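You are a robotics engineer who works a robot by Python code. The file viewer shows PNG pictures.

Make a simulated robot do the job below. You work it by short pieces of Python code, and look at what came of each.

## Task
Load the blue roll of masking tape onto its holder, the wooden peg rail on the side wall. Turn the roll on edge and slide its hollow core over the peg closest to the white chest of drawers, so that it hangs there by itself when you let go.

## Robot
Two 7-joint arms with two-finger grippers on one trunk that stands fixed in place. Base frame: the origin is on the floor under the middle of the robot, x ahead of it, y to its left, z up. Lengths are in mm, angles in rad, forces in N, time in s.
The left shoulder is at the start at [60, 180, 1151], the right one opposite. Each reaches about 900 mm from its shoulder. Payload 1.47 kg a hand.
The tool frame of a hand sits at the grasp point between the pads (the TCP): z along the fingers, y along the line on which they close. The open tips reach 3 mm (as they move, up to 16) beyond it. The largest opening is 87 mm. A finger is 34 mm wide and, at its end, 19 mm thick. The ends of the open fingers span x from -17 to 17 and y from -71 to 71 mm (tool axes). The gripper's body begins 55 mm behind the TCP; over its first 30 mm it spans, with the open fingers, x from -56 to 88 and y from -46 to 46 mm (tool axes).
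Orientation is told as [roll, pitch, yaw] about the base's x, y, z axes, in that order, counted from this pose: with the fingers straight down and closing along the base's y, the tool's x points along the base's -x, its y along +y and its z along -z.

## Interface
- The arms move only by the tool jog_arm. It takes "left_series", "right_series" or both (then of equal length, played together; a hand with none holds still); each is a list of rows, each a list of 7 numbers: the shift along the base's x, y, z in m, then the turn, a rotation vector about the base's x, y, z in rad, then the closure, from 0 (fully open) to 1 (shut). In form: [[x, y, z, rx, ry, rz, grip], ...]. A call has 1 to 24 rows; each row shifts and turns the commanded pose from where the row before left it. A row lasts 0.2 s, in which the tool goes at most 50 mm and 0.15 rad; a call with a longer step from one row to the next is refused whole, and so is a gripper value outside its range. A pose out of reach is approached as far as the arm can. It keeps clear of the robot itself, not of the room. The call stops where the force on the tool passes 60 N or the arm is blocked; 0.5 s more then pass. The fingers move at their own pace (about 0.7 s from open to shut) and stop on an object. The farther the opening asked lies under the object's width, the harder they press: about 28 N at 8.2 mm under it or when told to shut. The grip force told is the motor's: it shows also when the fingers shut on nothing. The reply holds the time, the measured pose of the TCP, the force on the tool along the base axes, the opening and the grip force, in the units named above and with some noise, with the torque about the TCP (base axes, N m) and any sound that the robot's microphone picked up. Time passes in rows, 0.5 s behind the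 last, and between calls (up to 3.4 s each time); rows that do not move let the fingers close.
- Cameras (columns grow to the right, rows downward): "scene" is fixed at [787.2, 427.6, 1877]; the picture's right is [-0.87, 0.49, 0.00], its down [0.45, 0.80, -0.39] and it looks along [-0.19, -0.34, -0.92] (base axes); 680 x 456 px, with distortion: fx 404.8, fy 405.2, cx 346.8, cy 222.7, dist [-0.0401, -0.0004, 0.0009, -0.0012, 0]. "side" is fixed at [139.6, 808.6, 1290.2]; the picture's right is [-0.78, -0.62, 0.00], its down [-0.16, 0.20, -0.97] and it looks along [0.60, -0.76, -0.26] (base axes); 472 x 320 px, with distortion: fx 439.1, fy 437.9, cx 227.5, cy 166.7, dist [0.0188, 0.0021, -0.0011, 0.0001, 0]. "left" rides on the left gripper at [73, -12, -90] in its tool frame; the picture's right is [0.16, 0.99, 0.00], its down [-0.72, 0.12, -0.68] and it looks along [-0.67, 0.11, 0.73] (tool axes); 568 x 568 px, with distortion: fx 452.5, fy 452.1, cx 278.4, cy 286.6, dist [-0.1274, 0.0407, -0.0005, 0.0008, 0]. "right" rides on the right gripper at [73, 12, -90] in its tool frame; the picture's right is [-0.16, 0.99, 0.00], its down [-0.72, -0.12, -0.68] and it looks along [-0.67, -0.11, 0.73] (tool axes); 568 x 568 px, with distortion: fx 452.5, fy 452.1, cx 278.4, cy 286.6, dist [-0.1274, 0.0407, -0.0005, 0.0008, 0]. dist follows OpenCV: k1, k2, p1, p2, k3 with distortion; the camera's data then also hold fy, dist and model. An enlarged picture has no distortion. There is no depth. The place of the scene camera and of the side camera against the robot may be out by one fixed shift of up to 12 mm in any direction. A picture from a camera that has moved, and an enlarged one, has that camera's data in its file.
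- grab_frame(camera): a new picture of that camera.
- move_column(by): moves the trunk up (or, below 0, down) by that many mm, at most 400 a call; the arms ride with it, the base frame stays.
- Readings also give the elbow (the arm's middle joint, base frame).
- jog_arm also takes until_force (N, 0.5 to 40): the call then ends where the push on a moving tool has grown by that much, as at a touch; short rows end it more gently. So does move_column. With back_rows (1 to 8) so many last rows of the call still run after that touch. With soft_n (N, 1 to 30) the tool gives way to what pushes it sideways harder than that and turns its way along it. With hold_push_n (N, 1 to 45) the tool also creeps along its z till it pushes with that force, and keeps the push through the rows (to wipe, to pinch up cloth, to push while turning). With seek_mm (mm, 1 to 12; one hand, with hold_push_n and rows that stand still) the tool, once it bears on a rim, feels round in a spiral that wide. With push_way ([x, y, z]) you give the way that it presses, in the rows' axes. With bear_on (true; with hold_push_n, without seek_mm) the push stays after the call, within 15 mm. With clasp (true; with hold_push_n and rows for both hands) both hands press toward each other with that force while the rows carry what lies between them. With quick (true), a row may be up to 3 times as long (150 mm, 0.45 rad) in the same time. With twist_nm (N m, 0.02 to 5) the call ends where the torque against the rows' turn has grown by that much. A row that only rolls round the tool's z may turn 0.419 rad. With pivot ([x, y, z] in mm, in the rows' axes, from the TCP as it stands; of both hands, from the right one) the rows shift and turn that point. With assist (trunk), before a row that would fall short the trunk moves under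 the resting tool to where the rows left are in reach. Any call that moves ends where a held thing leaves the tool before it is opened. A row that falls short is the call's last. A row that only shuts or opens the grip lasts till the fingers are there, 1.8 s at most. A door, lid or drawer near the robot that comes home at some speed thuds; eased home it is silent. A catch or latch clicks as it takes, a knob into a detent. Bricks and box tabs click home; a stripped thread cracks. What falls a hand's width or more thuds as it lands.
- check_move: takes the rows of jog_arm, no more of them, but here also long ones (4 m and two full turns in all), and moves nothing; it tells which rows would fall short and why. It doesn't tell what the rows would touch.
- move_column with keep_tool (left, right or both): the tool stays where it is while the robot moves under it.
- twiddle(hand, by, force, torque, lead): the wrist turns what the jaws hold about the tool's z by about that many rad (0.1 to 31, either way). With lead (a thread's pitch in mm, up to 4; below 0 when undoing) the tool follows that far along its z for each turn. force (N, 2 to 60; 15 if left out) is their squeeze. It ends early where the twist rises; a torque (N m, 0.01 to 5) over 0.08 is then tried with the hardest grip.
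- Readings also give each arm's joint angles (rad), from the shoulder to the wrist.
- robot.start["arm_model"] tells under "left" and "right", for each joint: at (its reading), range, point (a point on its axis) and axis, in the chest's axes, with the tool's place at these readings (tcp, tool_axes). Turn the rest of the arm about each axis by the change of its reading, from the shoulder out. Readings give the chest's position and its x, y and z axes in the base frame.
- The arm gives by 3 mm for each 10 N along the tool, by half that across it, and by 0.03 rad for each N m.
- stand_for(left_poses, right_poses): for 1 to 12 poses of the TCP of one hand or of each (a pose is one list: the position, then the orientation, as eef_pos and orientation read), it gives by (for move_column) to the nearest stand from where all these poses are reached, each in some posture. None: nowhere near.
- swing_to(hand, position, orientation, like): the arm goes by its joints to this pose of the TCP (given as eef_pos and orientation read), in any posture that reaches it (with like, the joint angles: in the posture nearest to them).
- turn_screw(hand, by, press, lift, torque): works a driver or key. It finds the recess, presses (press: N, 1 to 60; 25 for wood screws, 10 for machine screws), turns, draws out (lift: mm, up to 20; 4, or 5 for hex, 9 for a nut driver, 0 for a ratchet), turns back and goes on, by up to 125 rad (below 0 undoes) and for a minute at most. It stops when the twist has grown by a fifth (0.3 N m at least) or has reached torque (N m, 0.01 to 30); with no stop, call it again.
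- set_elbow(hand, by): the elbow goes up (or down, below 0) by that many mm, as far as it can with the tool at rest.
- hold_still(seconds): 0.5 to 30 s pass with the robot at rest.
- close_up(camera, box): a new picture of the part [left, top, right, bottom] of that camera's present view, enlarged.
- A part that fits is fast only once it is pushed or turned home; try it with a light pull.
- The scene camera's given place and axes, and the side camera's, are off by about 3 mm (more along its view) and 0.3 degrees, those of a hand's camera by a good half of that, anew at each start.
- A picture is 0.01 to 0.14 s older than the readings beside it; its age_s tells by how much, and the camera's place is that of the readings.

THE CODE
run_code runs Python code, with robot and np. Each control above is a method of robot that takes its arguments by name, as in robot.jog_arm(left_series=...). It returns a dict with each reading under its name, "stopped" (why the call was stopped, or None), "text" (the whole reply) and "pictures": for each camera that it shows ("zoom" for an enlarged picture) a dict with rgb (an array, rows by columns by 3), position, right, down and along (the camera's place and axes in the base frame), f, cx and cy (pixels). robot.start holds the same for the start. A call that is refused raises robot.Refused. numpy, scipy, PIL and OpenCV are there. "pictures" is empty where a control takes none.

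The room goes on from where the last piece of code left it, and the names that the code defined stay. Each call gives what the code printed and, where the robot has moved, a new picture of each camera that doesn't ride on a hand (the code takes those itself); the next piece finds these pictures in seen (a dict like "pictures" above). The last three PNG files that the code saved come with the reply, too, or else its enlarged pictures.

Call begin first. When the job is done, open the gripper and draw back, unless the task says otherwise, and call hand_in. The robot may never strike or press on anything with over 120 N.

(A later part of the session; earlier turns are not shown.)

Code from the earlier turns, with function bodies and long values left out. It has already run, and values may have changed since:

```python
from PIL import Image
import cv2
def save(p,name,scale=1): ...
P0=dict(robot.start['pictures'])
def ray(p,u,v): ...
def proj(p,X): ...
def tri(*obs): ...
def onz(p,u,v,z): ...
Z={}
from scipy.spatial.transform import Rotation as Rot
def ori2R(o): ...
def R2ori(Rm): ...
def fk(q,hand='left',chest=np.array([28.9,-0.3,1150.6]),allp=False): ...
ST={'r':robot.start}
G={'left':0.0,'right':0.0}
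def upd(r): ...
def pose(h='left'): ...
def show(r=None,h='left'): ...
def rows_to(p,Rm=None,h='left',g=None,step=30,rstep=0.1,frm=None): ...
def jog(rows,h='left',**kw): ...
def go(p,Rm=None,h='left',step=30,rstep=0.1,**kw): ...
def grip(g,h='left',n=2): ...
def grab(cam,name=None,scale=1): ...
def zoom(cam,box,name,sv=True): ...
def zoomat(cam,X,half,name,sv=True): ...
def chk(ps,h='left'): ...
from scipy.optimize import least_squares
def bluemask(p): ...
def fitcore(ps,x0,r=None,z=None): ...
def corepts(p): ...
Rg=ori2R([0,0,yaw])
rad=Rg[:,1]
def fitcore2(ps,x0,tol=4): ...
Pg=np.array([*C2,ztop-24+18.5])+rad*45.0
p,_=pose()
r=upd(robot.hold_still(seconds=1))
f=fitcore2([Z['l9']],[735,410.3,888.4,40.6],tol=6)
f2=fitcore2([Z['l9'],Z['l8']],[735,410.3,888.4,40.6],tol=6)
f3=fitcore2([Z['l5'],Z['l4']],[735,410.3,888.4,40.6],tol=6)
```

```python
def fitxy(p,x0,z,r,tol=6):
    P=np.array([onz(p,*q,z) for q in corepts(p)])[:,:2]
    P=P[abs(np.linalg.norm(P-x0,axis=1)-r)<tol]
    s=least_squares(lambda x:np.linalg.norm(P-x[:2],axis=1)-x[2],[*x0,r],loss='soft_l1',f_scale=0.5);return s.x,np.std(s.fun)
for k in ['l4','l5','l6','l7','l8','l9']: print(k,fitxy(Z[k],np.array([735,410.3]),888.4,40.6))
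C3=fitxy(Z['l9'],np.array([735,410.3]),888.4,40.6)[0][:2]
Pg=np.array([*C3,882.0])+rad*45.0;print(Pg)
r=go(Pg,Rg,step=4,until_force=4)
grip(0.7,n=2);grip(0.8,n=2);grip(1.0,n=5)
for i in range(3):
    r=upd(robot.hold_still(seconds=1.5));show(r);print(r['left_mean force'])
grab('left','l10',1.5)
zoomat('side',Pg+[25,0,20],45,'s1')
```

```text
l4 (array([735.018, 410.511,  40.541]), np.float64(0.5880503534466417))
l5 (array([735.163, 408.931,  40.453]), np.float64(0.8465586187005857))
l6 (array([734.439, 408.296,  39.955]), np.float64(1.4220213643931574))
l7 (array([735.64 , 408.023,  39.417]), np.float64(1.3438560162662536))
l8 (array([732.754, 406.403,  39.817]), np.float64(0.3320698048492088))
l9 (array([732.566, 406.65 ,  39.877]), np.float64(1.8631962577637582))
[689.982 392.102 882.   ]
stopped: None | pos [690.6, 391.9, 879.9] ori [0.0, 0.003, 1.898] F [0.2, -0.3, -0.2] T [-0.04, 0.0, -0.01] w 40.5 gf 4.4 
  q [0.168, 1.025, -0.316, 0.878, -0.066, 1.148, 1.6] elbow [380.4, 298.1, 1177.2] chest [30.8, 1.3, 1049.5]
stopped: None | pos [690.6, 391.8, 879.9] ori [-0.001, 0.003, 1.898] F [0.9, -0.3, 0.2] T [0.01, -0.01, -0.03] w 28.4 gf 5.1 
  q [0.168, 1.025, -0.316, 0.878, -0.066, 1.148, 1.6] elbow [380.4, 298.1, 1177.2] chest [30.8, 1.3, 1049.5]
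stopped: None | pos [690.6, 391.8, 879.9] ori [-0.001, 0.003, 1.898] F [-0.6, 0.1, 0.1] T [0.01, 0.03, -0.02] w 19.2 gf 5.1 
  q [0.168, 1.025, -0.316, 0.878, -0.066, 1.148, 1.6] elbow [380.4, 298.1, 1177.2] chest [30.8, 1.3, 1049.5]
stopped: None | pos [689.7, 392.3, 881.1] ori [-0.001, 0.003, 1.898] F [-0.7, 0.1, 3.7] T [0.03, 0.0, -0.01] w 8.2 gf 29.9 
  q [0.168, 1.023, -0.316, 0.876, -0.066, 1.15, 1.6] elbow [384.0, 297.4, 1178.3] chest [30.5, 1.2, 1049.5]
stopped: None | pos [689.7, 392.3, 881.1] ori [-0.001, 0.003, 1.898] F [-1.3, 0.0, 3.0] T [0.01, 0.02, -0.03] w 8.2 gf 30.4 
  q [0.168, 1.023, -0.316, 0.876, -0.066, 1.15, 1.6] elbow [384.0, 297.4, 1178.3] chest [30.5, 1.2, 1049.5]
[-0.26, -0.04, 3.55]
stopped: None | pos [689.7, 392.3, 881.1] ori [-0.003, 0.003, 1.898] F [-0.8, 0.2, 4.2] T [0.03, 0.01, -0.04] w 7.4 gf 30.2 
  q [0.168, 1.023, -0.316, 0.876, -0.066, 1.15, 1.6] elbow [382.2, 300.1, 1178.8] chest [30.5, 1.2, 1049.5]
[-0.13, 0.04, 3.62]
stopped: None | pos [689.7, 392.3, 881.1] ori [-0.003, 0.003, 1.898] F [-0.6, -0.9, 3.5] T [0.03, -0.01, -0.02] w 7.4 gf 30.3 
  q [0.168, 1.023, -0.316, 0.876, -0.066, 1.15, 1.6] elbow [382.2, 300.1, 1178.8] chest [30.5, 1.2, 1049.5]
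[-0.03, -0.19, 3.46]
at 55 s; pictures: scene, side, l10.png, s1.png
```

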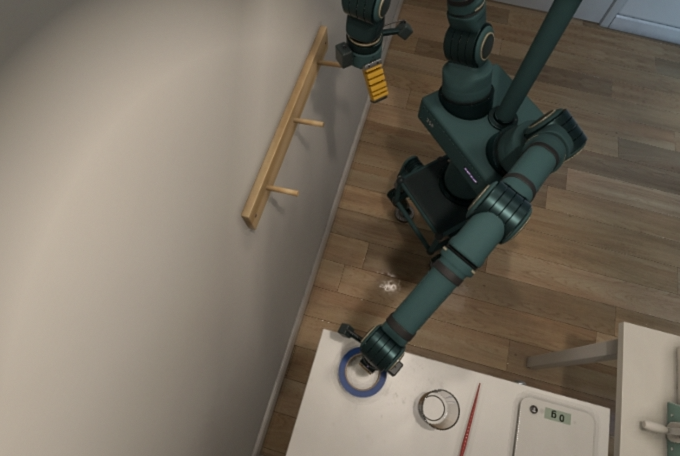

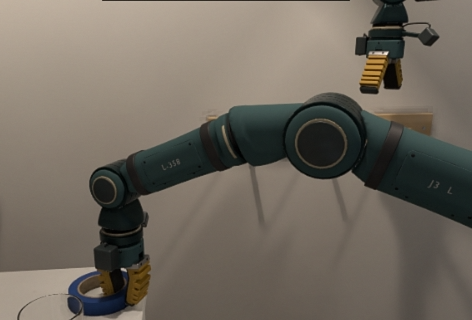

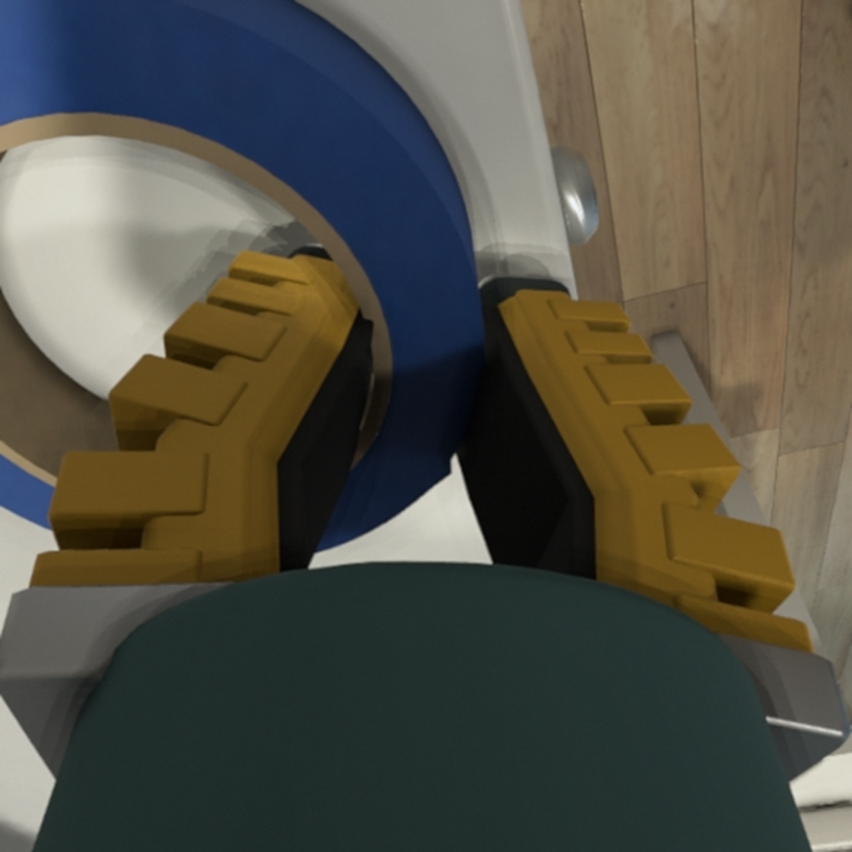

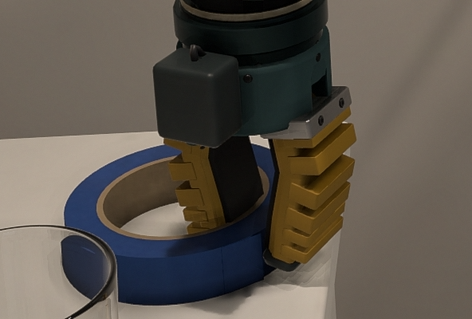

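```python
p,_=pose()
for dz in [8,20,35]:
    r=go(p+[0,0,dz],None,step=4)
    r=upd(robot.hold_still(seconds=2));print(r['left_mean force'],r['left_gripper_width'],r['left_finger_force'],r['stopped'])
    if r['left_finger_force']<20: break
grab('left','l11',1.5)
zoomat('side',Pg+[25,0,30],45,'s1')
```

```text
stopped: None | pos [690.8, 391.1, 887.4] ori [0.0, 0.003, 1.898] F [-0.7, 0.3, -1.4] T [-0.02, 0.04, 0.0] w 6.4 gf 29.7 
  q [0.162, 1.016, -0.318, 0.876, -0.066, 1.162, 1.602] elbow [384.3, 296.6, 1179.3] chest [30.8, 1.2, 1049.5]
[0.07, 0.01, -1.1] 6.4 31.1 None
stopped: None | pos [688.9, 394.2, 902.4] ori [0.0, 0.003, 1.898] F [0.0, -0.1, -1.0] T [-0.01, 0.04, -0.01] w 6.4 gf 29.6 
  q [0.157, 0.997, -0.319, 0.871, -0.068, 1.185, 1.599] elbow [377.8, 296.5, 1185.7] chest [30.8, 1.3, 1049.5]
[-0.04, 0.04, -1.15] 6.4 30.5 None
stopped: None | pos [690.7, 392.1, 916.8] ori [0.0, 0.003, 1.898] F [-0.3, 0.4, -1.4] T [-0.03, 0.06, 0.01] w 6.4 gf 29.9 
  q [0.148, 0.983, -0.321, 0.857, -0.068, 1.215, 1.602] elbow [375.8, 294.1, 1192.2] chest [30.8, 1.3, 1049.5]
[0.07, 0.01, -1.04] 6.4 29.7 None
at 64 s; pictures: scene, side, l11.png, s1.png
```

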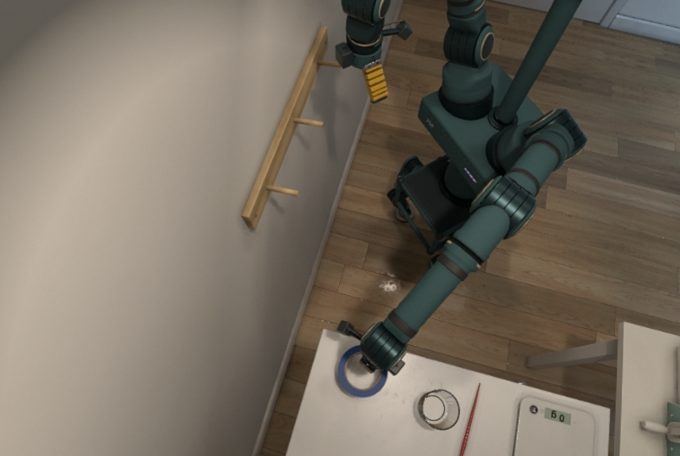

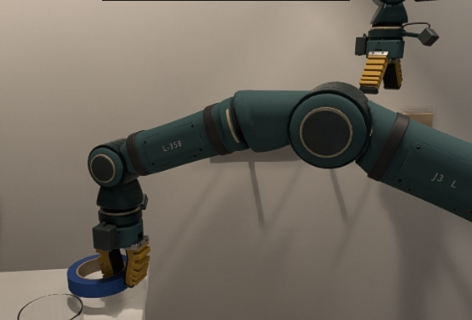

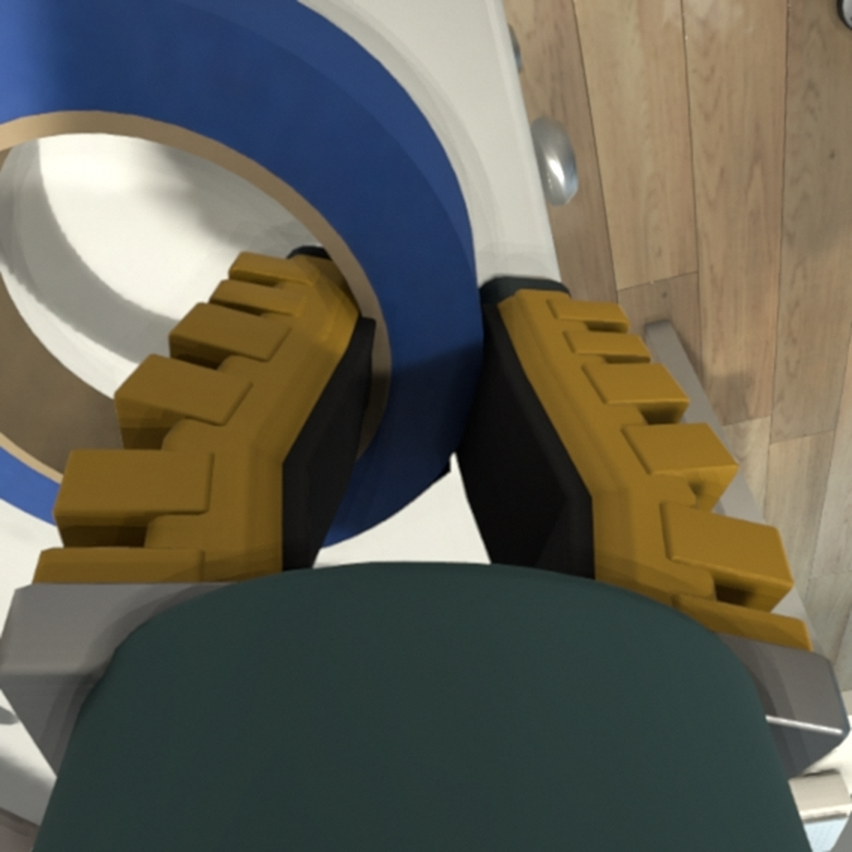

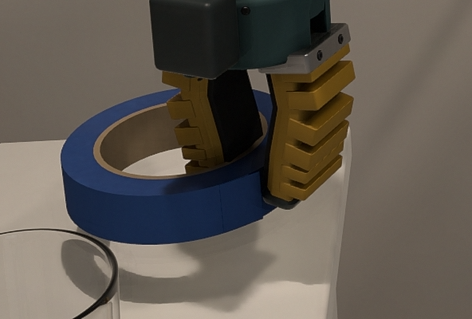

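```python
n=np.array([-0.7071,0.7071,0]);ew=np.array([0.7071,0.7071,0]);UP=np.array([0,0,1.])
def mkR(z,y):
    z=z/np.linalg.norm(z);y=y-z*(y@z);y/=np.linalg.norm(y);return np.stack([np.cross(y,z),y,z],1)
Rf=mkR(-n,-UP)
tip=np.array([687,36.4,1109.]);base=np.array([737,-14.9,1099.2])
A=np.array([690,392,985.]);B=np.array([680,270,1040.]);Cc=tip+n*80-UP*55
frm=pose();rows=[]
for p_,R_ in [(A,Rg),(B,Rf),(Cc,Rf),(tip-n*45-UP*70,Rf)]:
    rr=rows_to(p_,R_,step=60,rstep=0.15,frm=frm);rows+=rr;frm=(p_,R_);print(len(rr))
print(robot.check_move(left_series=rows[:24])['text'])
# own IK trace
def ikpath(q,ps):
    q=np.array(q,float);out=[]
    for p_,R_ in ps:
        for it in range(30):
            p,Rm=fk(q,chest=np.array(ST['r']['chest position']))
            e=np.r_[(p_-p)/200,Rot.from_matrix(R_@Rm.T).as_rotvec()]
            if np.linalg.norm(e)<1e-4: break
            J=np.zeros((6,7))
            for i in range(7):
                qq=q.copy();qq[i]+=1e-5;p2,R2=fk(qq,chest=np.array(ST['r']['chest position']))
                J[:,i]=np.r_[(p2-p)/200,Rot.from_matrix(R2@Rm.T).as_rotvec()]/1e-5
            q+=J.T@np.linalg.solve(J@J.T+1e-4*np.eye(6),e)
        out.append(q.copy())
    return out
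p,Rm=pose();ps=[]
for rw in rows:
    p=p+np.array(rw[:3])*1000;Rm=Rot.from_rotvec(rw[3:6]).as_matrix()@Rm;ps.append((p,Rm))
for (p,_),q in zip(ps,ikpath(ST['r']['left_joint angles'],ps)):
    print(p.round(),q.round(2),fk(q,chest=np.array(ST['r']['chest position']),allp=True)[2][3].round())
pr,_=pose('right')
go(pr+[0,0,10],ori2R([0,-0.45,0.45]),h='right')
grab('right','r1',1.5)
```

```text
2
13
4
3
every row is in reach
[690. 392. 951.] [ 0.13  0.95 -0.33  0.83 -0.07  1.28  1.61] [ 373.  294. 1204.]
[690. 392. 985.] [ 0.12  0.92 -0.33  0.78 -0.08  1.35  1.61] [ 369.  292. 1213.]
[689. 383. 989.] [ 0.11  0.81 -0.29  0.98 -0.06  1.16  1.54] [ 347.  297. 1246.]
[688. 373. 993.] [ 0.12  0.73 -0.25  1.14 -0.03  0.98  1.46] [ 327.  304. 1268.]
[688. 364. 998.] [ 0.15  0.66 -0.18  1.26  0.01  0.83  1.35] [ 308.  314. 1284.]
[ 687.  354. 1002.] [ 0.21  0.6  -0.1   1.37  0.07  0.68  1.22] [ 291.  327. 1294.]
[ 686.  345. 1006.] [0.31 0.56 0.02 1.46 0.16 0.56 1.05] [ 276.  343. 1297.]
[ 685.  336. 1010.] [0.44 0.54 0.19 1.53 0.27 0.46 0.84] [ 262.  364. 1295.]
[ 685.  326. 1015.] [0.61 0.55 0.4  1.59 0.38 0.38 0.61] [ 249.  389. 1285.]
[ 684.  317. 1019.] [0.8  0.6  0.63 1.63 0.48 0.32 0.37] [ 237.  418. 1265.]
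[ 683.  308. 1023.] [0.96 0.69 0.85 1.66 0.52 0.28 0.17] [ 228.  449. 1235.]
[ 682.  298. 1027.] [1.07 0.8  1.03 1.68 0.52 0.26 0.  ] [ 221.  475. 1197.]
[ 682.  289. 1032.] [ 1.14  0.92  1.16  1.68  0.49  0.28 -0.13] [ 218.  493. 1157.]
[ 681.  279. 1036.] [ 1.17  1.04  1.25  1.67  0.45  0.32 -0.25] [ 219.  504. 1117.]
[ 680.  270. 1040.] [ 1.18  1.15  1.31  1.64  0.41  0.39 -0.35] [ 224.  507. 1080.]
[ 668.  226. 1044.] [ 1.17  1.18  1.36  1.76  0.42  0.25 -0.38] [ 227.  506. 1072.]
[ 655.  181. 1047.] [ 1.15  1.22  1.4   1.86  0.43  0.11 -0.41] [ 236.  502. 1060.]
[ 643.  137. 1051.] [ 1.11  1.27  1.43  1.95  0.42 -0.04 -0.43] [ 251.  494. 1045.]
[ 630.   93. 1054.] [ 1.05  1.33  1.46  2.02  0.4  -0.19 -0.44] [ 270.  481. 1029.]
[ 660.   64. 1049.] [ 0.94  1.37  1.43  1.92  0.39 -0.2  -0.45] [ 303.  454. 1022.]
[ 689.   34. 1044.] [ 0.83  1.41  1.4   1.81  0.38 -0.2  -0.46] [ 332.  424. 1017.]
[ 719.    5. 1039.] [ 0.72  1.44  1.38  1.68  0.37 -0.19 -0.47] [ 358.  392. 1014.]
stopped: None | pos [455.5, -92.0, 1214.7] ori [0.001, -0.45, 0.449] F [-0.5, -0.5, -0.3] T [0.01, -0.04, 0.01] w 86.8 gf 0.0 
  q [-0.335, -0.028, 0.134, 1.906, -0.356, 0.984, 0.105] elbow [84.0, -291.7, 1398.4] chest [30.9, 1.4, 1049.5]
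at 66 s; pictures: scene, side, r1.png
```

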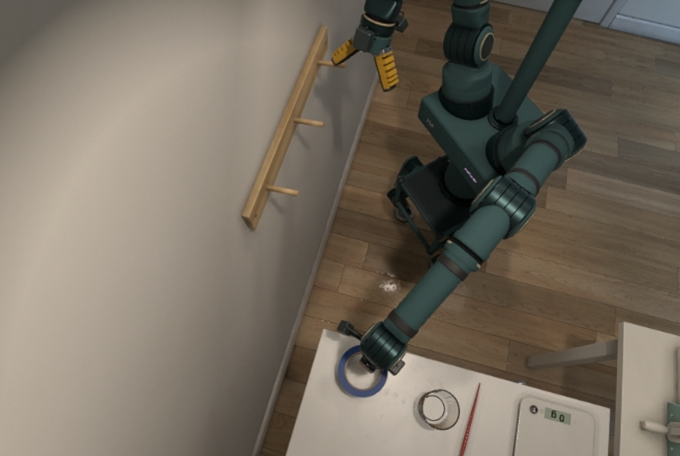

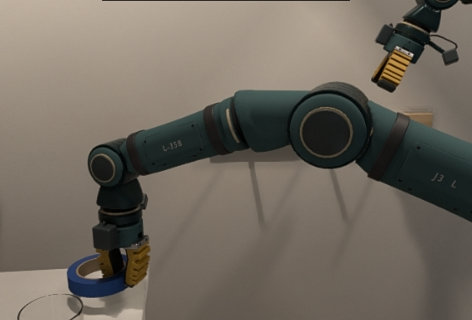

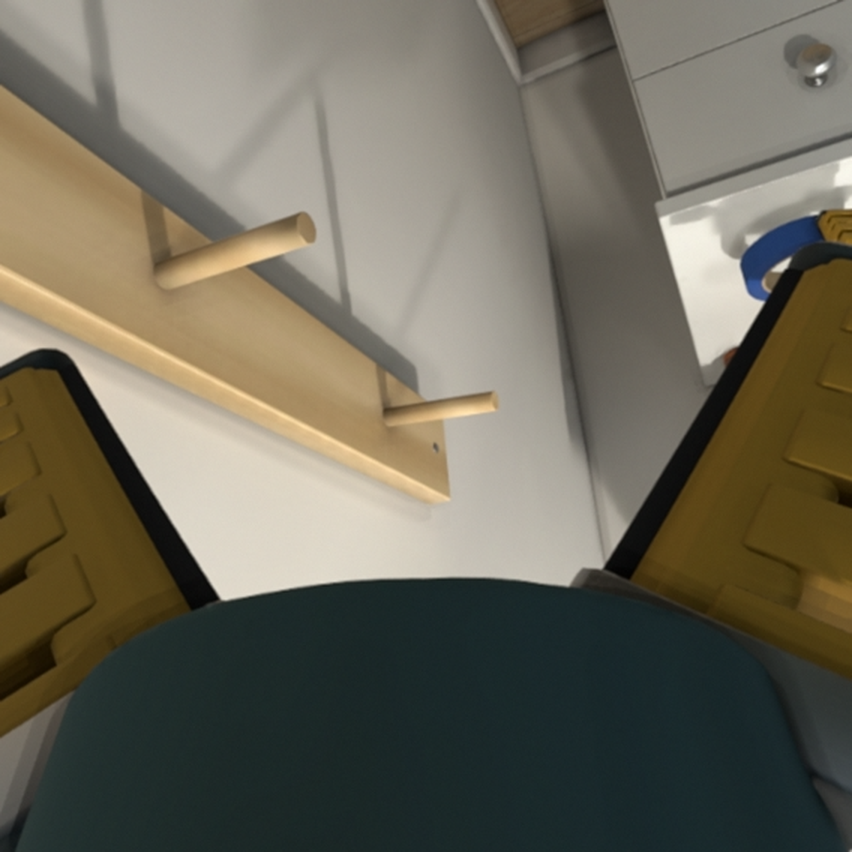

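```python
zoom('right',[235,235,355,345],'zr_peg',False)
r=go(A,Rg,step=15)
from scipy.spatial.transform import Slerp
sl=Slerp([0,1],Rot.from_matrix([Rg,Rf]))
for t in [0.35,0.7,1.0]:
    if r['stopped'] or r['left_finger_force']<20: break
    r=go(A+(B-A)*t,sl(t).as_matrix(),step=15,rstep=0.08)
grab('left','l12',1.5)
save(Z['zr_peg'],'zr_peg.png')
```

```text
stopped: None | pos [688.5, 389.8, 985.7] ori [0.0, 0.003, 1.898] F [-0.4, 0.0, -1.2] T [0.0, 0.04, 0.04] w 6.4 gf 30.1 
  q [0.115, 0.923, -0.33, 0.782, -0.072, 1.356, 1.604] elbow [368.4, 288.4, 1213.6] chest [30.7, 1.2, 1049.5]
stopped: None | pos [686.1, 349.7, 1006.1] ori [-0.533, 0.213, 1.537] F [0.5, -0.3, -0.7] T [0.01, 0.02, -0.01] w 6.4 gf 30.7 
  q [0.258, 0.581, -0.044, 1.408, 0.119, 0.621, 1.133] elbow [283.2, 331.9, 1296.3] chest [30.9, 1.5, 1049.5]
stopped: None | pos [684.8, 306.9, 1022.1] ori [-1.117, 0.194, 1.098] F [-0.5, -0.5, -1.0] T [0.0, 0.02, -0.01] w 5.8 gf 29.9 
  q [0.972, 0.71, 0.878, 1.655, 0.485, 0.272, 0.178] elbow [230.7, 452.9, 1227.1] chest [30.8, 1.2, 1049.5]
stopped: None | pos [680.7, 270.2, 1039.1] ori [-1.567, -0.005, 0.789] F [0.4, -1.2, -1.2] T [0.02, 0.02, 0.0] w 5.8 gf 30.2 
  q [1.178, 1.164, 1.328, 1.634, 0.356, 0.384, -0.307] elbow [223.0, 509.9, 1074.5] chest [30.8, 1.2, 1049.5]
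at 73 s; pictures: scene, side, l12.png, zr_peg.png
```

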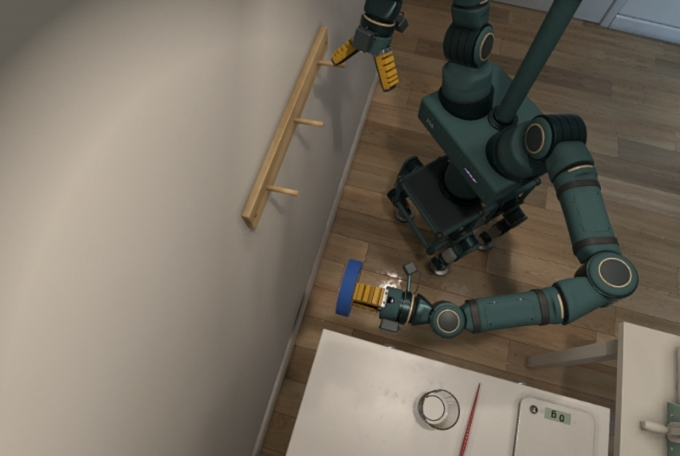

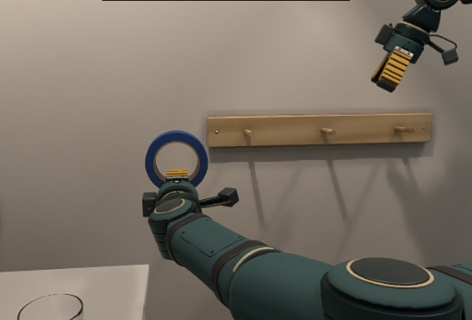

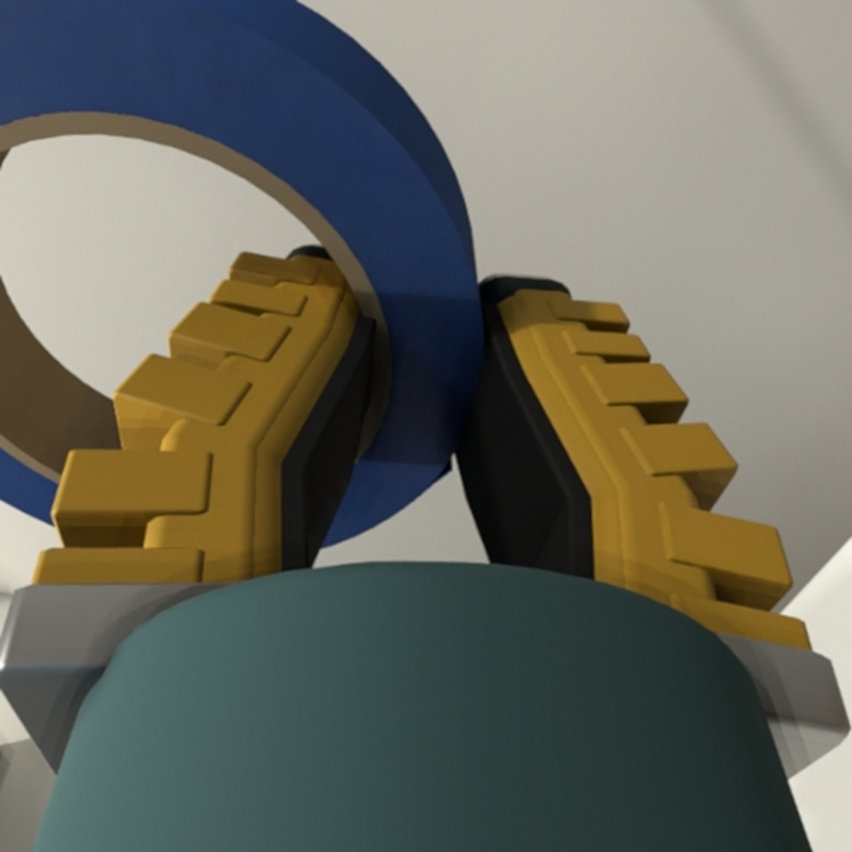

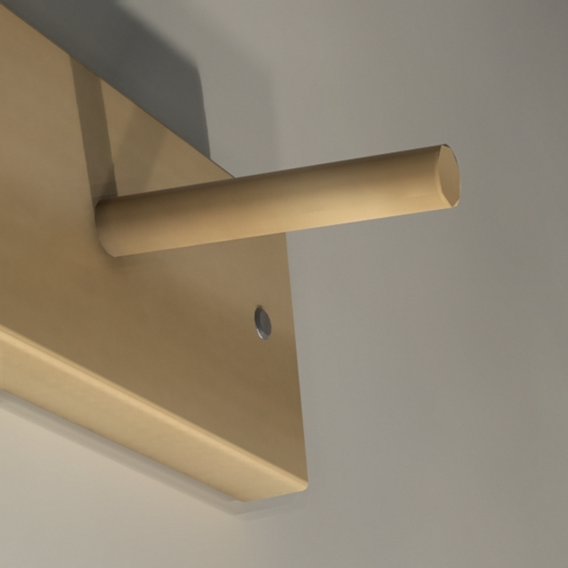

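```python
a,b,c=Z['z_scene_peg'],Z['z_side_peg'],Z['zr_peg']
t1=tri((a,471,191),(b,162,165),(c,449,176));b1=tri((a,296,157),(b,146,157),(c,108,228),(Z['z_right_peg'],182,292))
print(t1,b1,tri((a,471,191),(c,449,176)),tri((a,296,157),(c,108,228)))
tip,base=t1[0],b1[0];print(np.linalg.norm(tip-base),(tip-base)/np.linalg.norm(tip-base))
Pp=tip+n*60-UP*(45+14)
r=go(tip+n*120-UP*59,Rf,step=20)
r=go(Pp,Rf,step=12)
zoomat('side',tip,35,'s1');zoomat('scene',tip,45,'s2');zoomat('right',tip,130,'s3')
```

```text
(array([ 686.357,   35.541, 1106.2  ]), [1.1, 2.8, 3.1]) (array([ 737.068,  -15.375, 1097.826]), [0.4, 3.5, 2.4, 1.0]) (array([ 685.132,   34.541, 1104.159]), [1.3, 1.3]) (array([ 736.383,  -16.207, 1095.833]), [0.5, 0.5])
72.34825327370925 [-0.701  0.704  0.116]
stopped: None | pos [600.4, 121.0, 1048.1] ori [-1.568, 0.005, 0.785] F [0.5, -0.1, -1.4] T [0.03, 0.01, 0.02] w 5.8 gf 30.3 
  q [1.169, 1.299, 1.466, 2.11, 0.34, -0.147, -0.367] elbow [232.9, 502.3, 1033.2] chest [30.8, 1.3, 1049.5]
stopped: None | pos [644.5, 78.5, 1047.3] ori [-1.577, 0.004, 0.781] F [0.3, 1.5, -0.7] T [0.03, 0.01, 0.01] w 5.8 gf 29.8 
  q [0.995, 1.351, 1.428, 1.97, 0.316, -0.182, -0.372] elbow [286.6, 466.8, 1023.3] chest [30.8, 1.4, 1049.5]
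at 77 s; pictures: scene, side, s1.png, s2.png, s3.png
```

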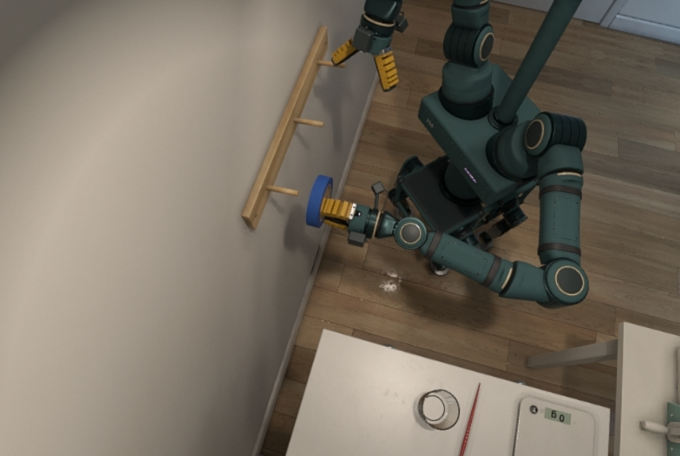

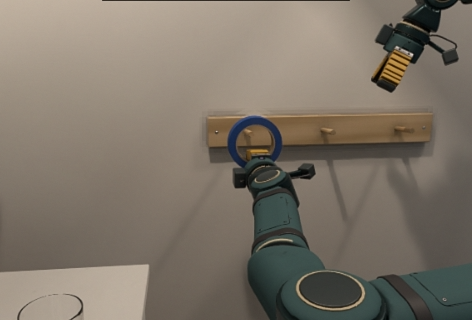

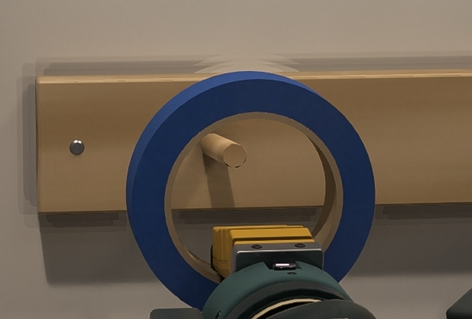

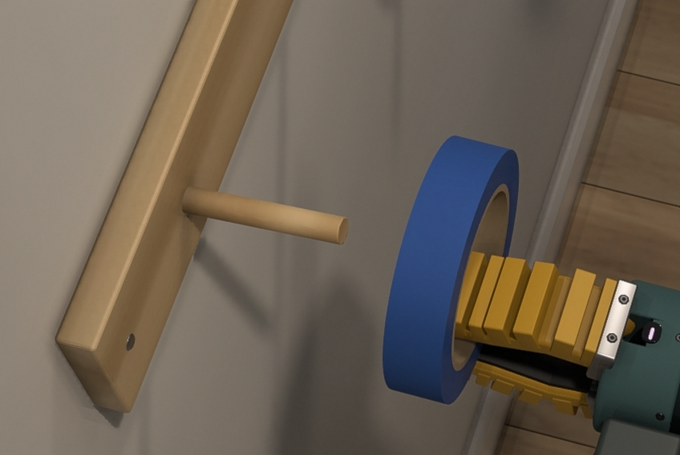

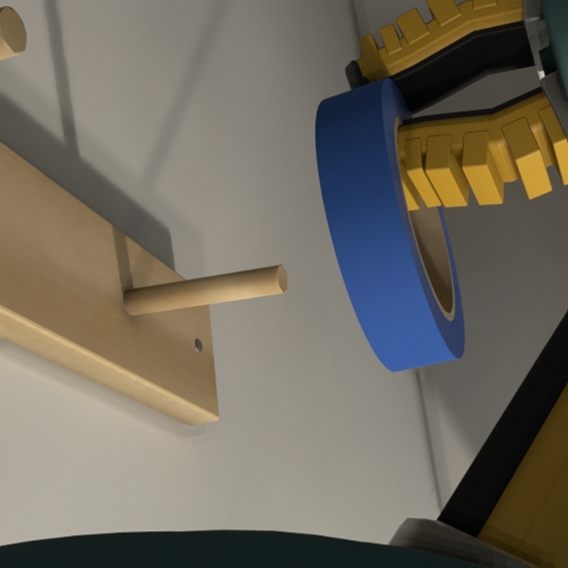

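```python
tip=np.array([685.6,35,1104.8]);base=np.array([736.6,-16,1096.4])
pd=(tip-base)/np.linalg.norm(tip-base)
Rp=mkR(-pd,-UP);pu=-Rp[:,1]
def tcp_for(s,h):  # ring middle s mm from the peg's base, peg axis h above the ring's centre
    return base+pd*s-pu*h-Rp@np.array([0,-45,5.])
def overlay(p,name):
    im=np.ascontiguousarray(p['rgb']).astype(np.uint8).copy();P,Rm=pose()
    t=np.linspace(0,2*np.pi,60)
    for rr,zz,col in [(56,-7,(255,255,0)),(38,-7,(255,255,0)),(56,17,(0,255,0))]:
        for q in proj(p,P+np.stack([rr*np.cos(t),-45+rr*np.sin(t),zz+0*t],1)@Rm.T): cv2.circle(im,tuple(int(round(v)) for v in q),1,col,-1)
    for q in proj(p,[tip,base]): cv2.circle(im,tuple(int(round(v)) for v in q),3,(255,0,0),-1)
    Image.fromarray(im).save(name+'.png')
def views(X):
    overlay(zoomat('side',X,38,'s1',False),'s1');overlay(zoomat('scene',X,45,'s2',False),'s2');overlay(zoomat('right',X,130,'s3',False),'s3')
r=go(tcp_for(92,18),Rp,step=6,rstep=0.03,until_force=4)
views(tip-UP*15)
```

```text
stopped: None | pos [664.3, 57.1, 1045.1] ori [-1.454, -0.005, 0.788] F [0.1, 0.0, -0.6] T [0.01, 0.02, 0.0] w 5.8 gf 30.3 
  q [0.874, 1.204, 1.325, 1.899, 0.415, -0.197, -0.325] elbow [309.8, 448.8, 1085.0] chest [30.9, 1.4, 1049.5]
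at 79 s; pictures: scene, side, s1.png, s2.png, s3.png
```

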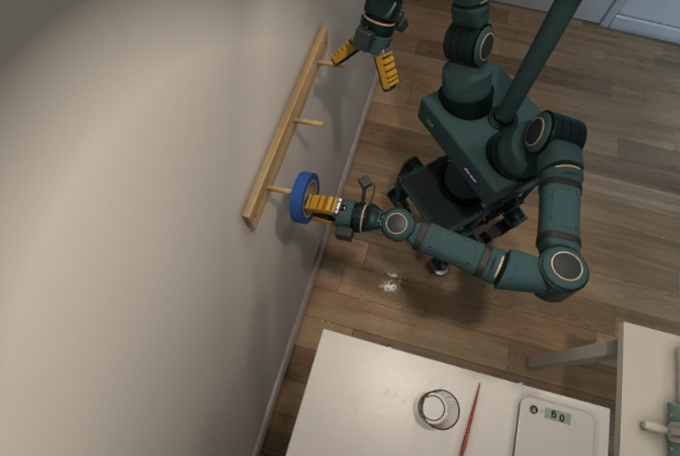

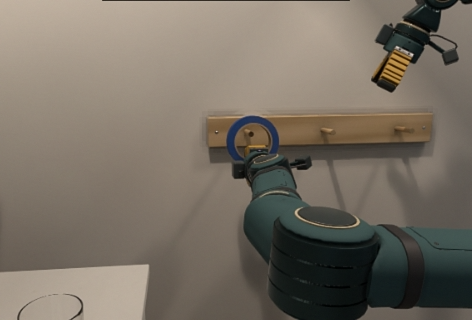

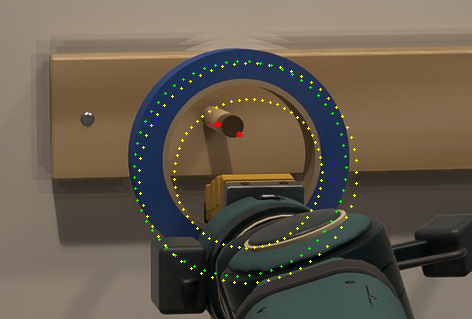

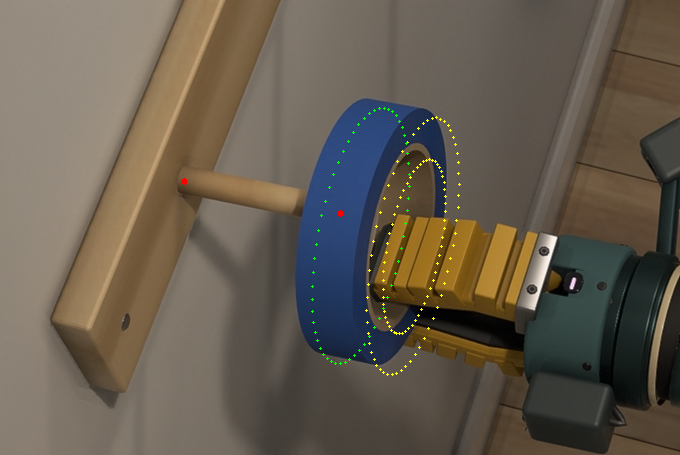

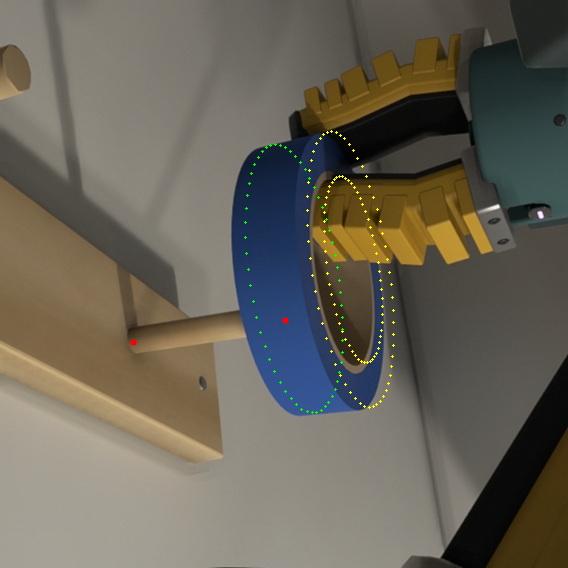

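```python
r=go(tcp_for(58,20),Rp,step=5,rstep=0.03,until_force=3)
if not r['stopped']:
    r=go(tcp_for(30,20),Rp,step=4,rstep=0.03,until_force=3)
views(tip-UP*15-n*30)
```

```text
stopped: None | pos [686.9, 32.6, 1038.2] ori [-1.454, -0.006, 0.787] F [-0.3, 0.0, -0.8] T [0.01, -0.01, 0.0] w 5.8 gf 29.5 
  q [0.785, 1.243, 1.292, 1.81, 0.403, -0.201, -0.328] elbow [329.9, 420.2, 1075.5] chest [30.9, 1.2, 1049.5]
stopped: None | pos [706.0, 14.5, 1035.5] ori [-1.456, 0.003, 0.788] F [-0.2, -0.1, -1.7] T [-0.04, -0.03, -0.02] w 5.8 gf 30.2 
  q [0.716, 1.267, 1.267, 1.731, 0.403, -0.192, -0.326] elbow [348.4, 405.1, 1071.8] chest [30.8, 1.3, 1049.5]
at 82 s; pictures: scene, side, s1.png, s2.png, s3.png
```

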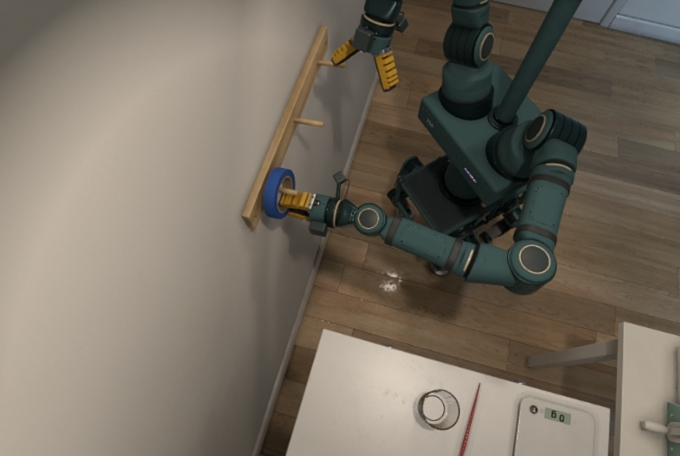

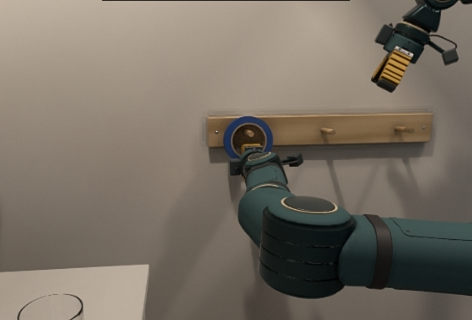

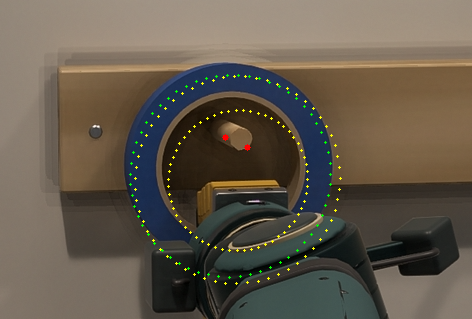

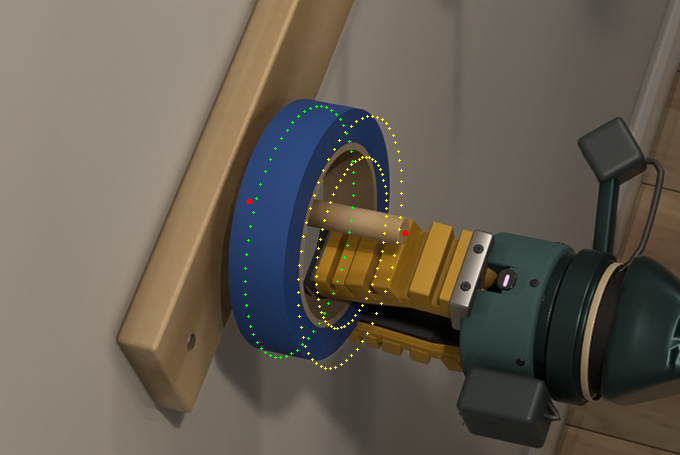

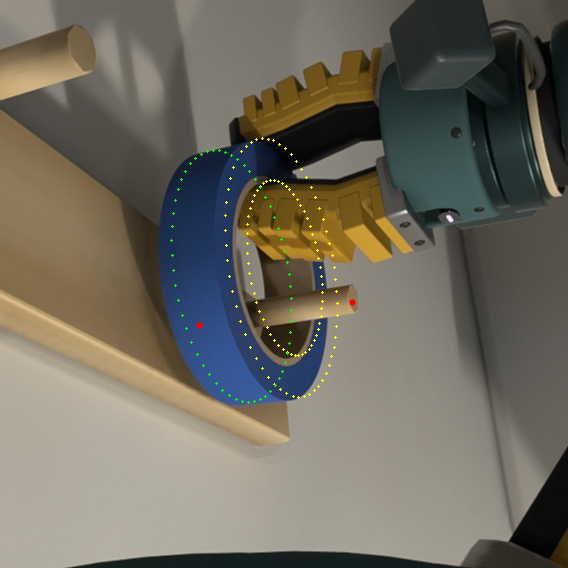

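```python
r=go(tcp_for(28,26),Rp,step=3,until_force=3)
r=upd(robot.hold_still(seconds=1));print(r['left_mean force'])
for i in range(10):
    if r['left_mean force'][2]>-0.3: break
    r=jog([[*map(float,-pu*0.0015),0,0,0,1.0]]+[[0,0,0,0,0,0,1.0]])
    r=upd(robot.hold_still(seconds=1));print(r['left_eef_pos'],r['left_mean force'],r['left_finger_force'])
views(tip-UP*20-n*30)
```

```text
stopped: None | pos [707.8, 13.5, 1030.6] ori [-1.455, 0.003, 0.778] F [0.5, 0.5, -0.5] T [0.03, -0.02, 0.01] w 5.8 gf 29.9 
  q [0.709, 1.278, 1.26, 1.717, 0.398, -0.176, -0.33] elbow [353.7, 399.7, 1070.9] chest [30.9, 1.3, 1049.5]
[-0.31, -0.07, -1.07]
[707.4, 11.8, 1028.1] [-0.12, -0.05, -0.89] 30.1
[709.2, 11.3, 1027.1] [-0.07, -0.05, -1.13] 30.2
[706.1, 12.6, 1023.2] [0.01, 0.22, -0.83] 30.0
[708.1, 12.2, 1023.3] [0.11, 0.27, -1.11] 30.5
[707.8, 14.0, 1022.1] [-0.09, -0.2, -1.07] 30.6
[706.7, 13.9, 1022.6] [0.24, -0.06, -0.46] 29.9
[706.8, 13.6, 1022.5] [0.8, -0.33, 2.68] 29.8
at 95 s; pictures: scene, side, s1.png, s2.png, s3.png
```

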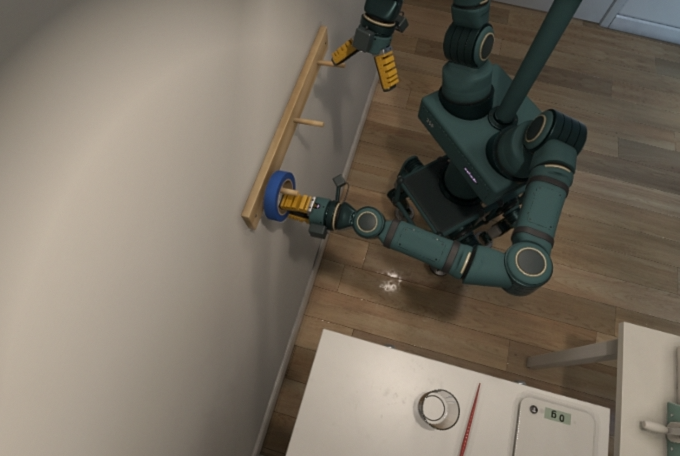

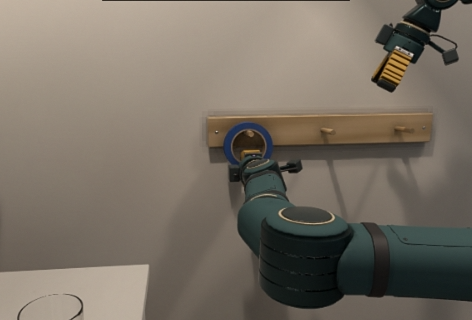

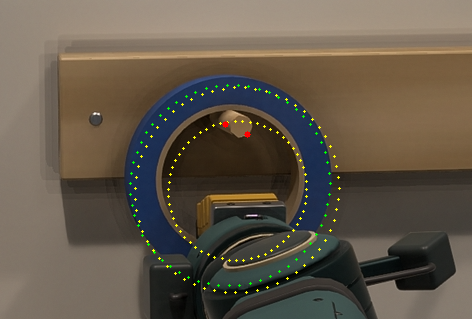

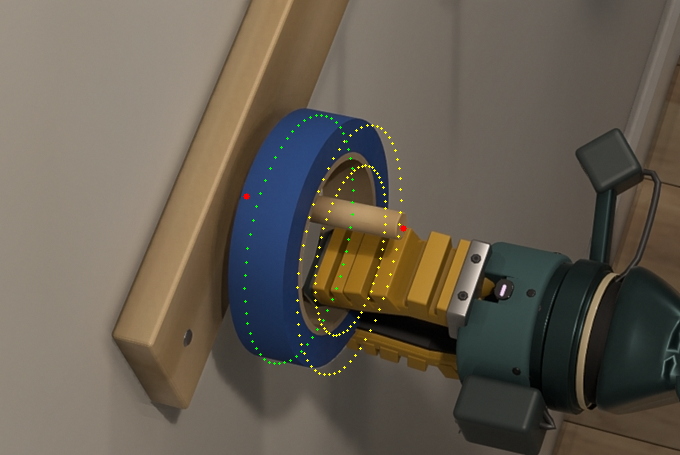

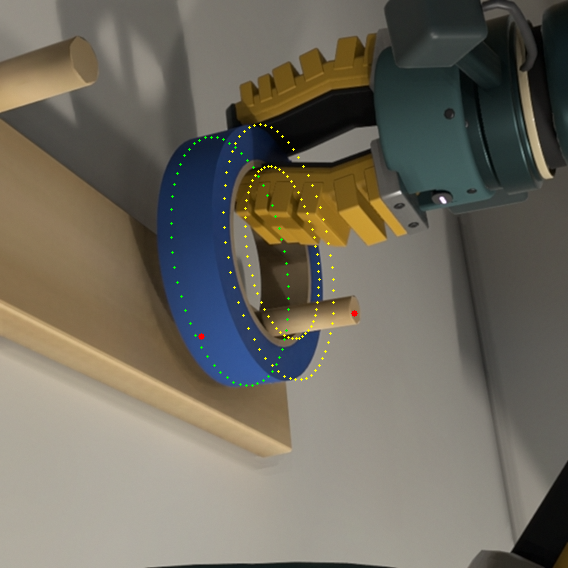

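```python
grip(0.85,n=3);grip(0.72,n=3);grip(0.56,n=3)
r=upd(robot.hold_still(seconds=2));print(r['left_mean force'],r['text'][-200:])
zoomat('side',tip-UP*25-n*30,38,'s1');zoomat('right',tip-UP*25-n*30,130,'s3');grab('left','l13',1.2)
```

```text
stopped: None | pos [706.9, 13.5, 1022.2] ori [-1.46, 0.006, 0.78] F [0.8, -0.6, 1.7] T [-0.03, 0.0, 0.01] w 16.0 gf 7.5 
  q [0.721, 1.306, 1.264, 1.721, 0.377, -0.18, -0.337] elbow [350.4, 404.9, 1058.9] chest [30.7, 1.3, 1049.5]
stopped: None | pos [708.3, 13.7, 1020.2] ori [-1.46, 0.006, 0.78] F [-0.1, 0.5, 0.9] T [0.0, -0.01, 0.0] w 26.3 gf 4.8 
  q [0.721, 1.307, 1.264, 1.723, 0.375, -0.18, -0.339] elbow [352.0, 405.2, 1056.6] chest [30.8, 1.3, 1049.5]
stopped: None | pos [708.3, 13.6, 1020.3] ori [-1.46, 0.006, 0.78] F [0.5, 0.5, 0.5] T [0.0, 0.02, 0.02] w 40.0 gf 4.1 
  q [0.721, 1.307, 1.264, 1.723, 0.375, -0.18, -0.339] elbow [350.8, 403.7, 1058.1] chest [30.8, 1.3, 1049.5]
[0.21, -0.01, 0.19] .356, 0.986, 0.106]
right_elbow: [84.0, -291.7, 1398.4]
trunk travel left (down, up): [-49.0, 181.0]
chest position: [30.8, 1.3, 1049.5]
chest axes: [[1.0, 0.0, 0.0], [0.0, 1.0, 0.0], [0.0, 0.0, 1.0]]
at 101 s; pictures: scene, side, s1.png, s3.png, l13.png
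```

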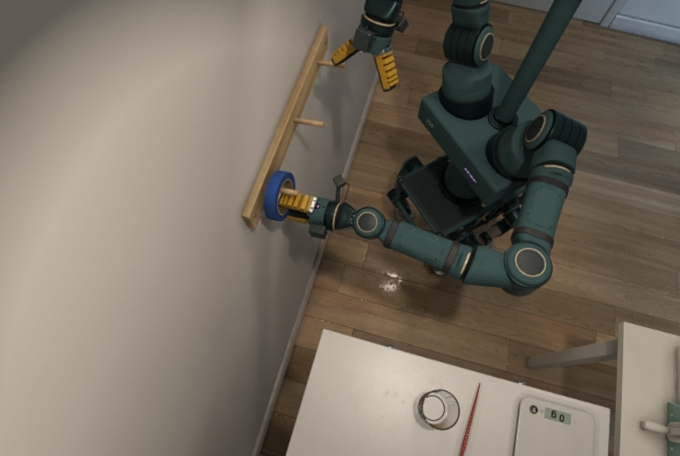

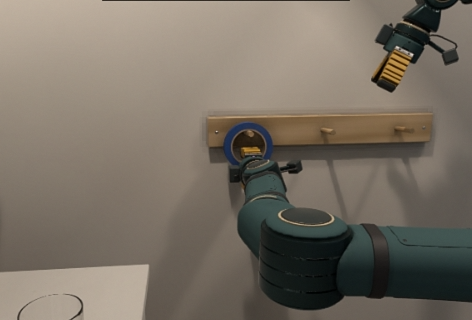

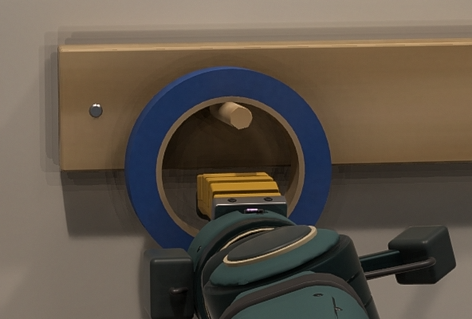

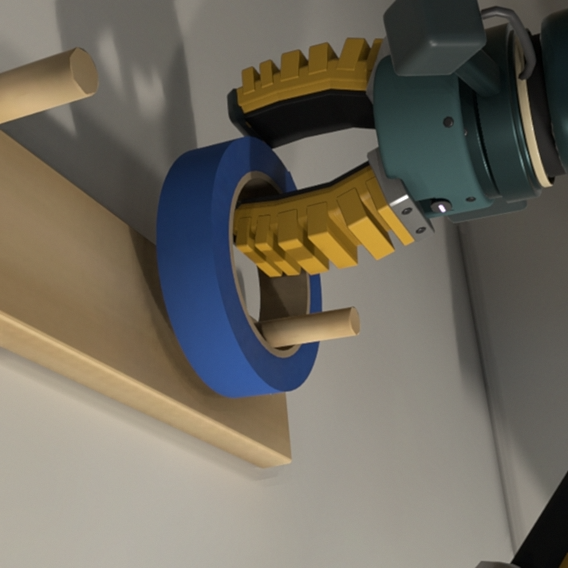

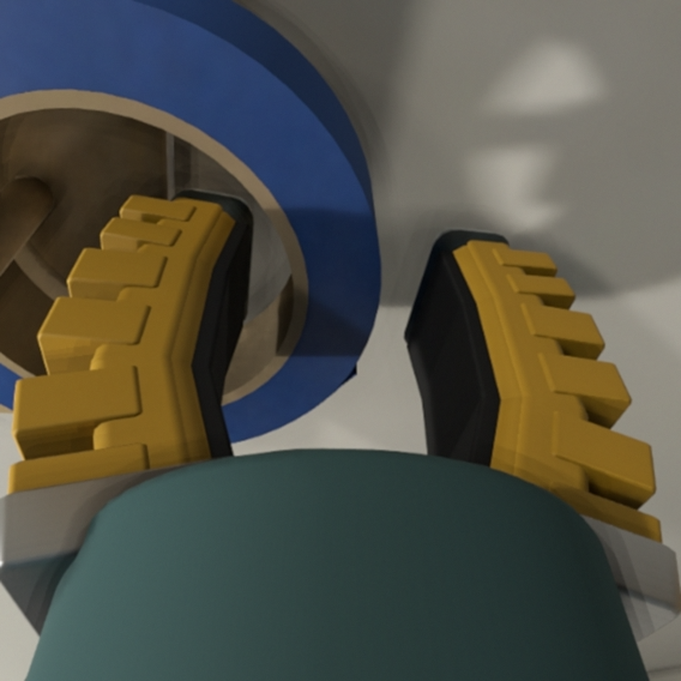

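```python
p,_=pose()
r=go(p+pd*45+UP*1,None,step=5,until_force=3)
if not r['stopped']:
    r=go(p+pd*170,None,step=20)
    grip(0.0,n=4)
    r=upd(robot.hold_still(seconds=5));print(r['text'])
zoomat('side',tip-UP*25-n*30,38,'s1');zoomat('scene',tip-UP*25-n*30,45,'s2');zoomat('right',tip-UP*25-n*30,130,'s3')
S2=grab('scene')
print(np.abs(S2['rgb'][370:456,410:680].astype(int)-P0['scene']['rgb'][370:456,410:680]).mean())
```

```text
stopped: None | pos [674.9, 44.6, 1025.0] ori [-1.46, 0.006, 0.78] F [-0.5, 0.3, -0.6] T [0.01, 0.0, 0.0] w 40.0 gf 4.1 
  q [0.843, 1.267, 1.3, 1.855, 0.368, -0.188, -0.325] elbow [317.5, 433.9, 1063.2] chest [30.8, 1.4, 1049.5]
stopped: None | pos [589.4, 133.2, 1039.9] ori [-1.46, 0.004, 0.78] F [0.0, 0.4, -0.6] T [-0.01, 0.0, 0.0] w 40.0 gf 4.4 
  q [1.197, 1.141, 1.415, 2.135, 0.374, -0.113, -0.29] elbow [214.4, 510.9, 1083.9] chest [30.9, 1.3, 1049.5]
stopped: None | pos [589.5, 133.0, 1039.9] ori [-1.45, 0.009, 0.778] F [-0.7, -0.3, 0.2] T [0.01, 0.01, 0.0] w 86.7 gf 0.1 
  q [1.194, 1.129, 1.41, 2.133, 0.38, -0.11, -0.284] elbow [216.2, 507.7, 1090.3] chest [30.8, 1.3, 1049.5]
t: 111.3
left_eef_pos: [589.6, 133.0, 1039.8]
left_orientation: [-1.45, 0.009, 0.778]
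left_wrist_force: [-0.7, 0.2, -0.7]
left_mean force: [-0.06, 0.04, -0.01]
left_ft_torque: [0.03, -0.02, -0.02]
left_gripper_width: 86.7
left_finger_force: 0.2
left_joint angles: [1.194, 1.129, 1.41, 2.133, 0.38, -0.11, -0.284]
left_elbow: [216.2, 507.7, 1090.3]
right_eef_pos: [455.5, -92.0, 1214.9]
right_orientation: [0.001, -0.45, 0.447]
right_wrist_force: [-0.8, 0.2, 0.4]
right_mean force: [0.07, -0.18, 0.05]
right_ft_torque: [0.01, -0.05, -0.02]
right_gripper_width: 86.8
right_finger_force: 0.1
right_joint angles: [-0.335, -0.028, 0.134, 1.904, -0.356, 0.986, 0.106]
right_elbow: [84.0, -291.7, 1398.4]
trunk travel left (down, up): [-49.0, 181.0]
chest position: [30.8, 1.3, 1049.5]
chest axes: [[1.0, 0.0, 0.0], [0.0, 1.0, 0.0], [0.0, 0.0, 1.0]]
3.80877117427505
at 111 s; pictures: scene, side, s1.png, s2.png, s3.png
```

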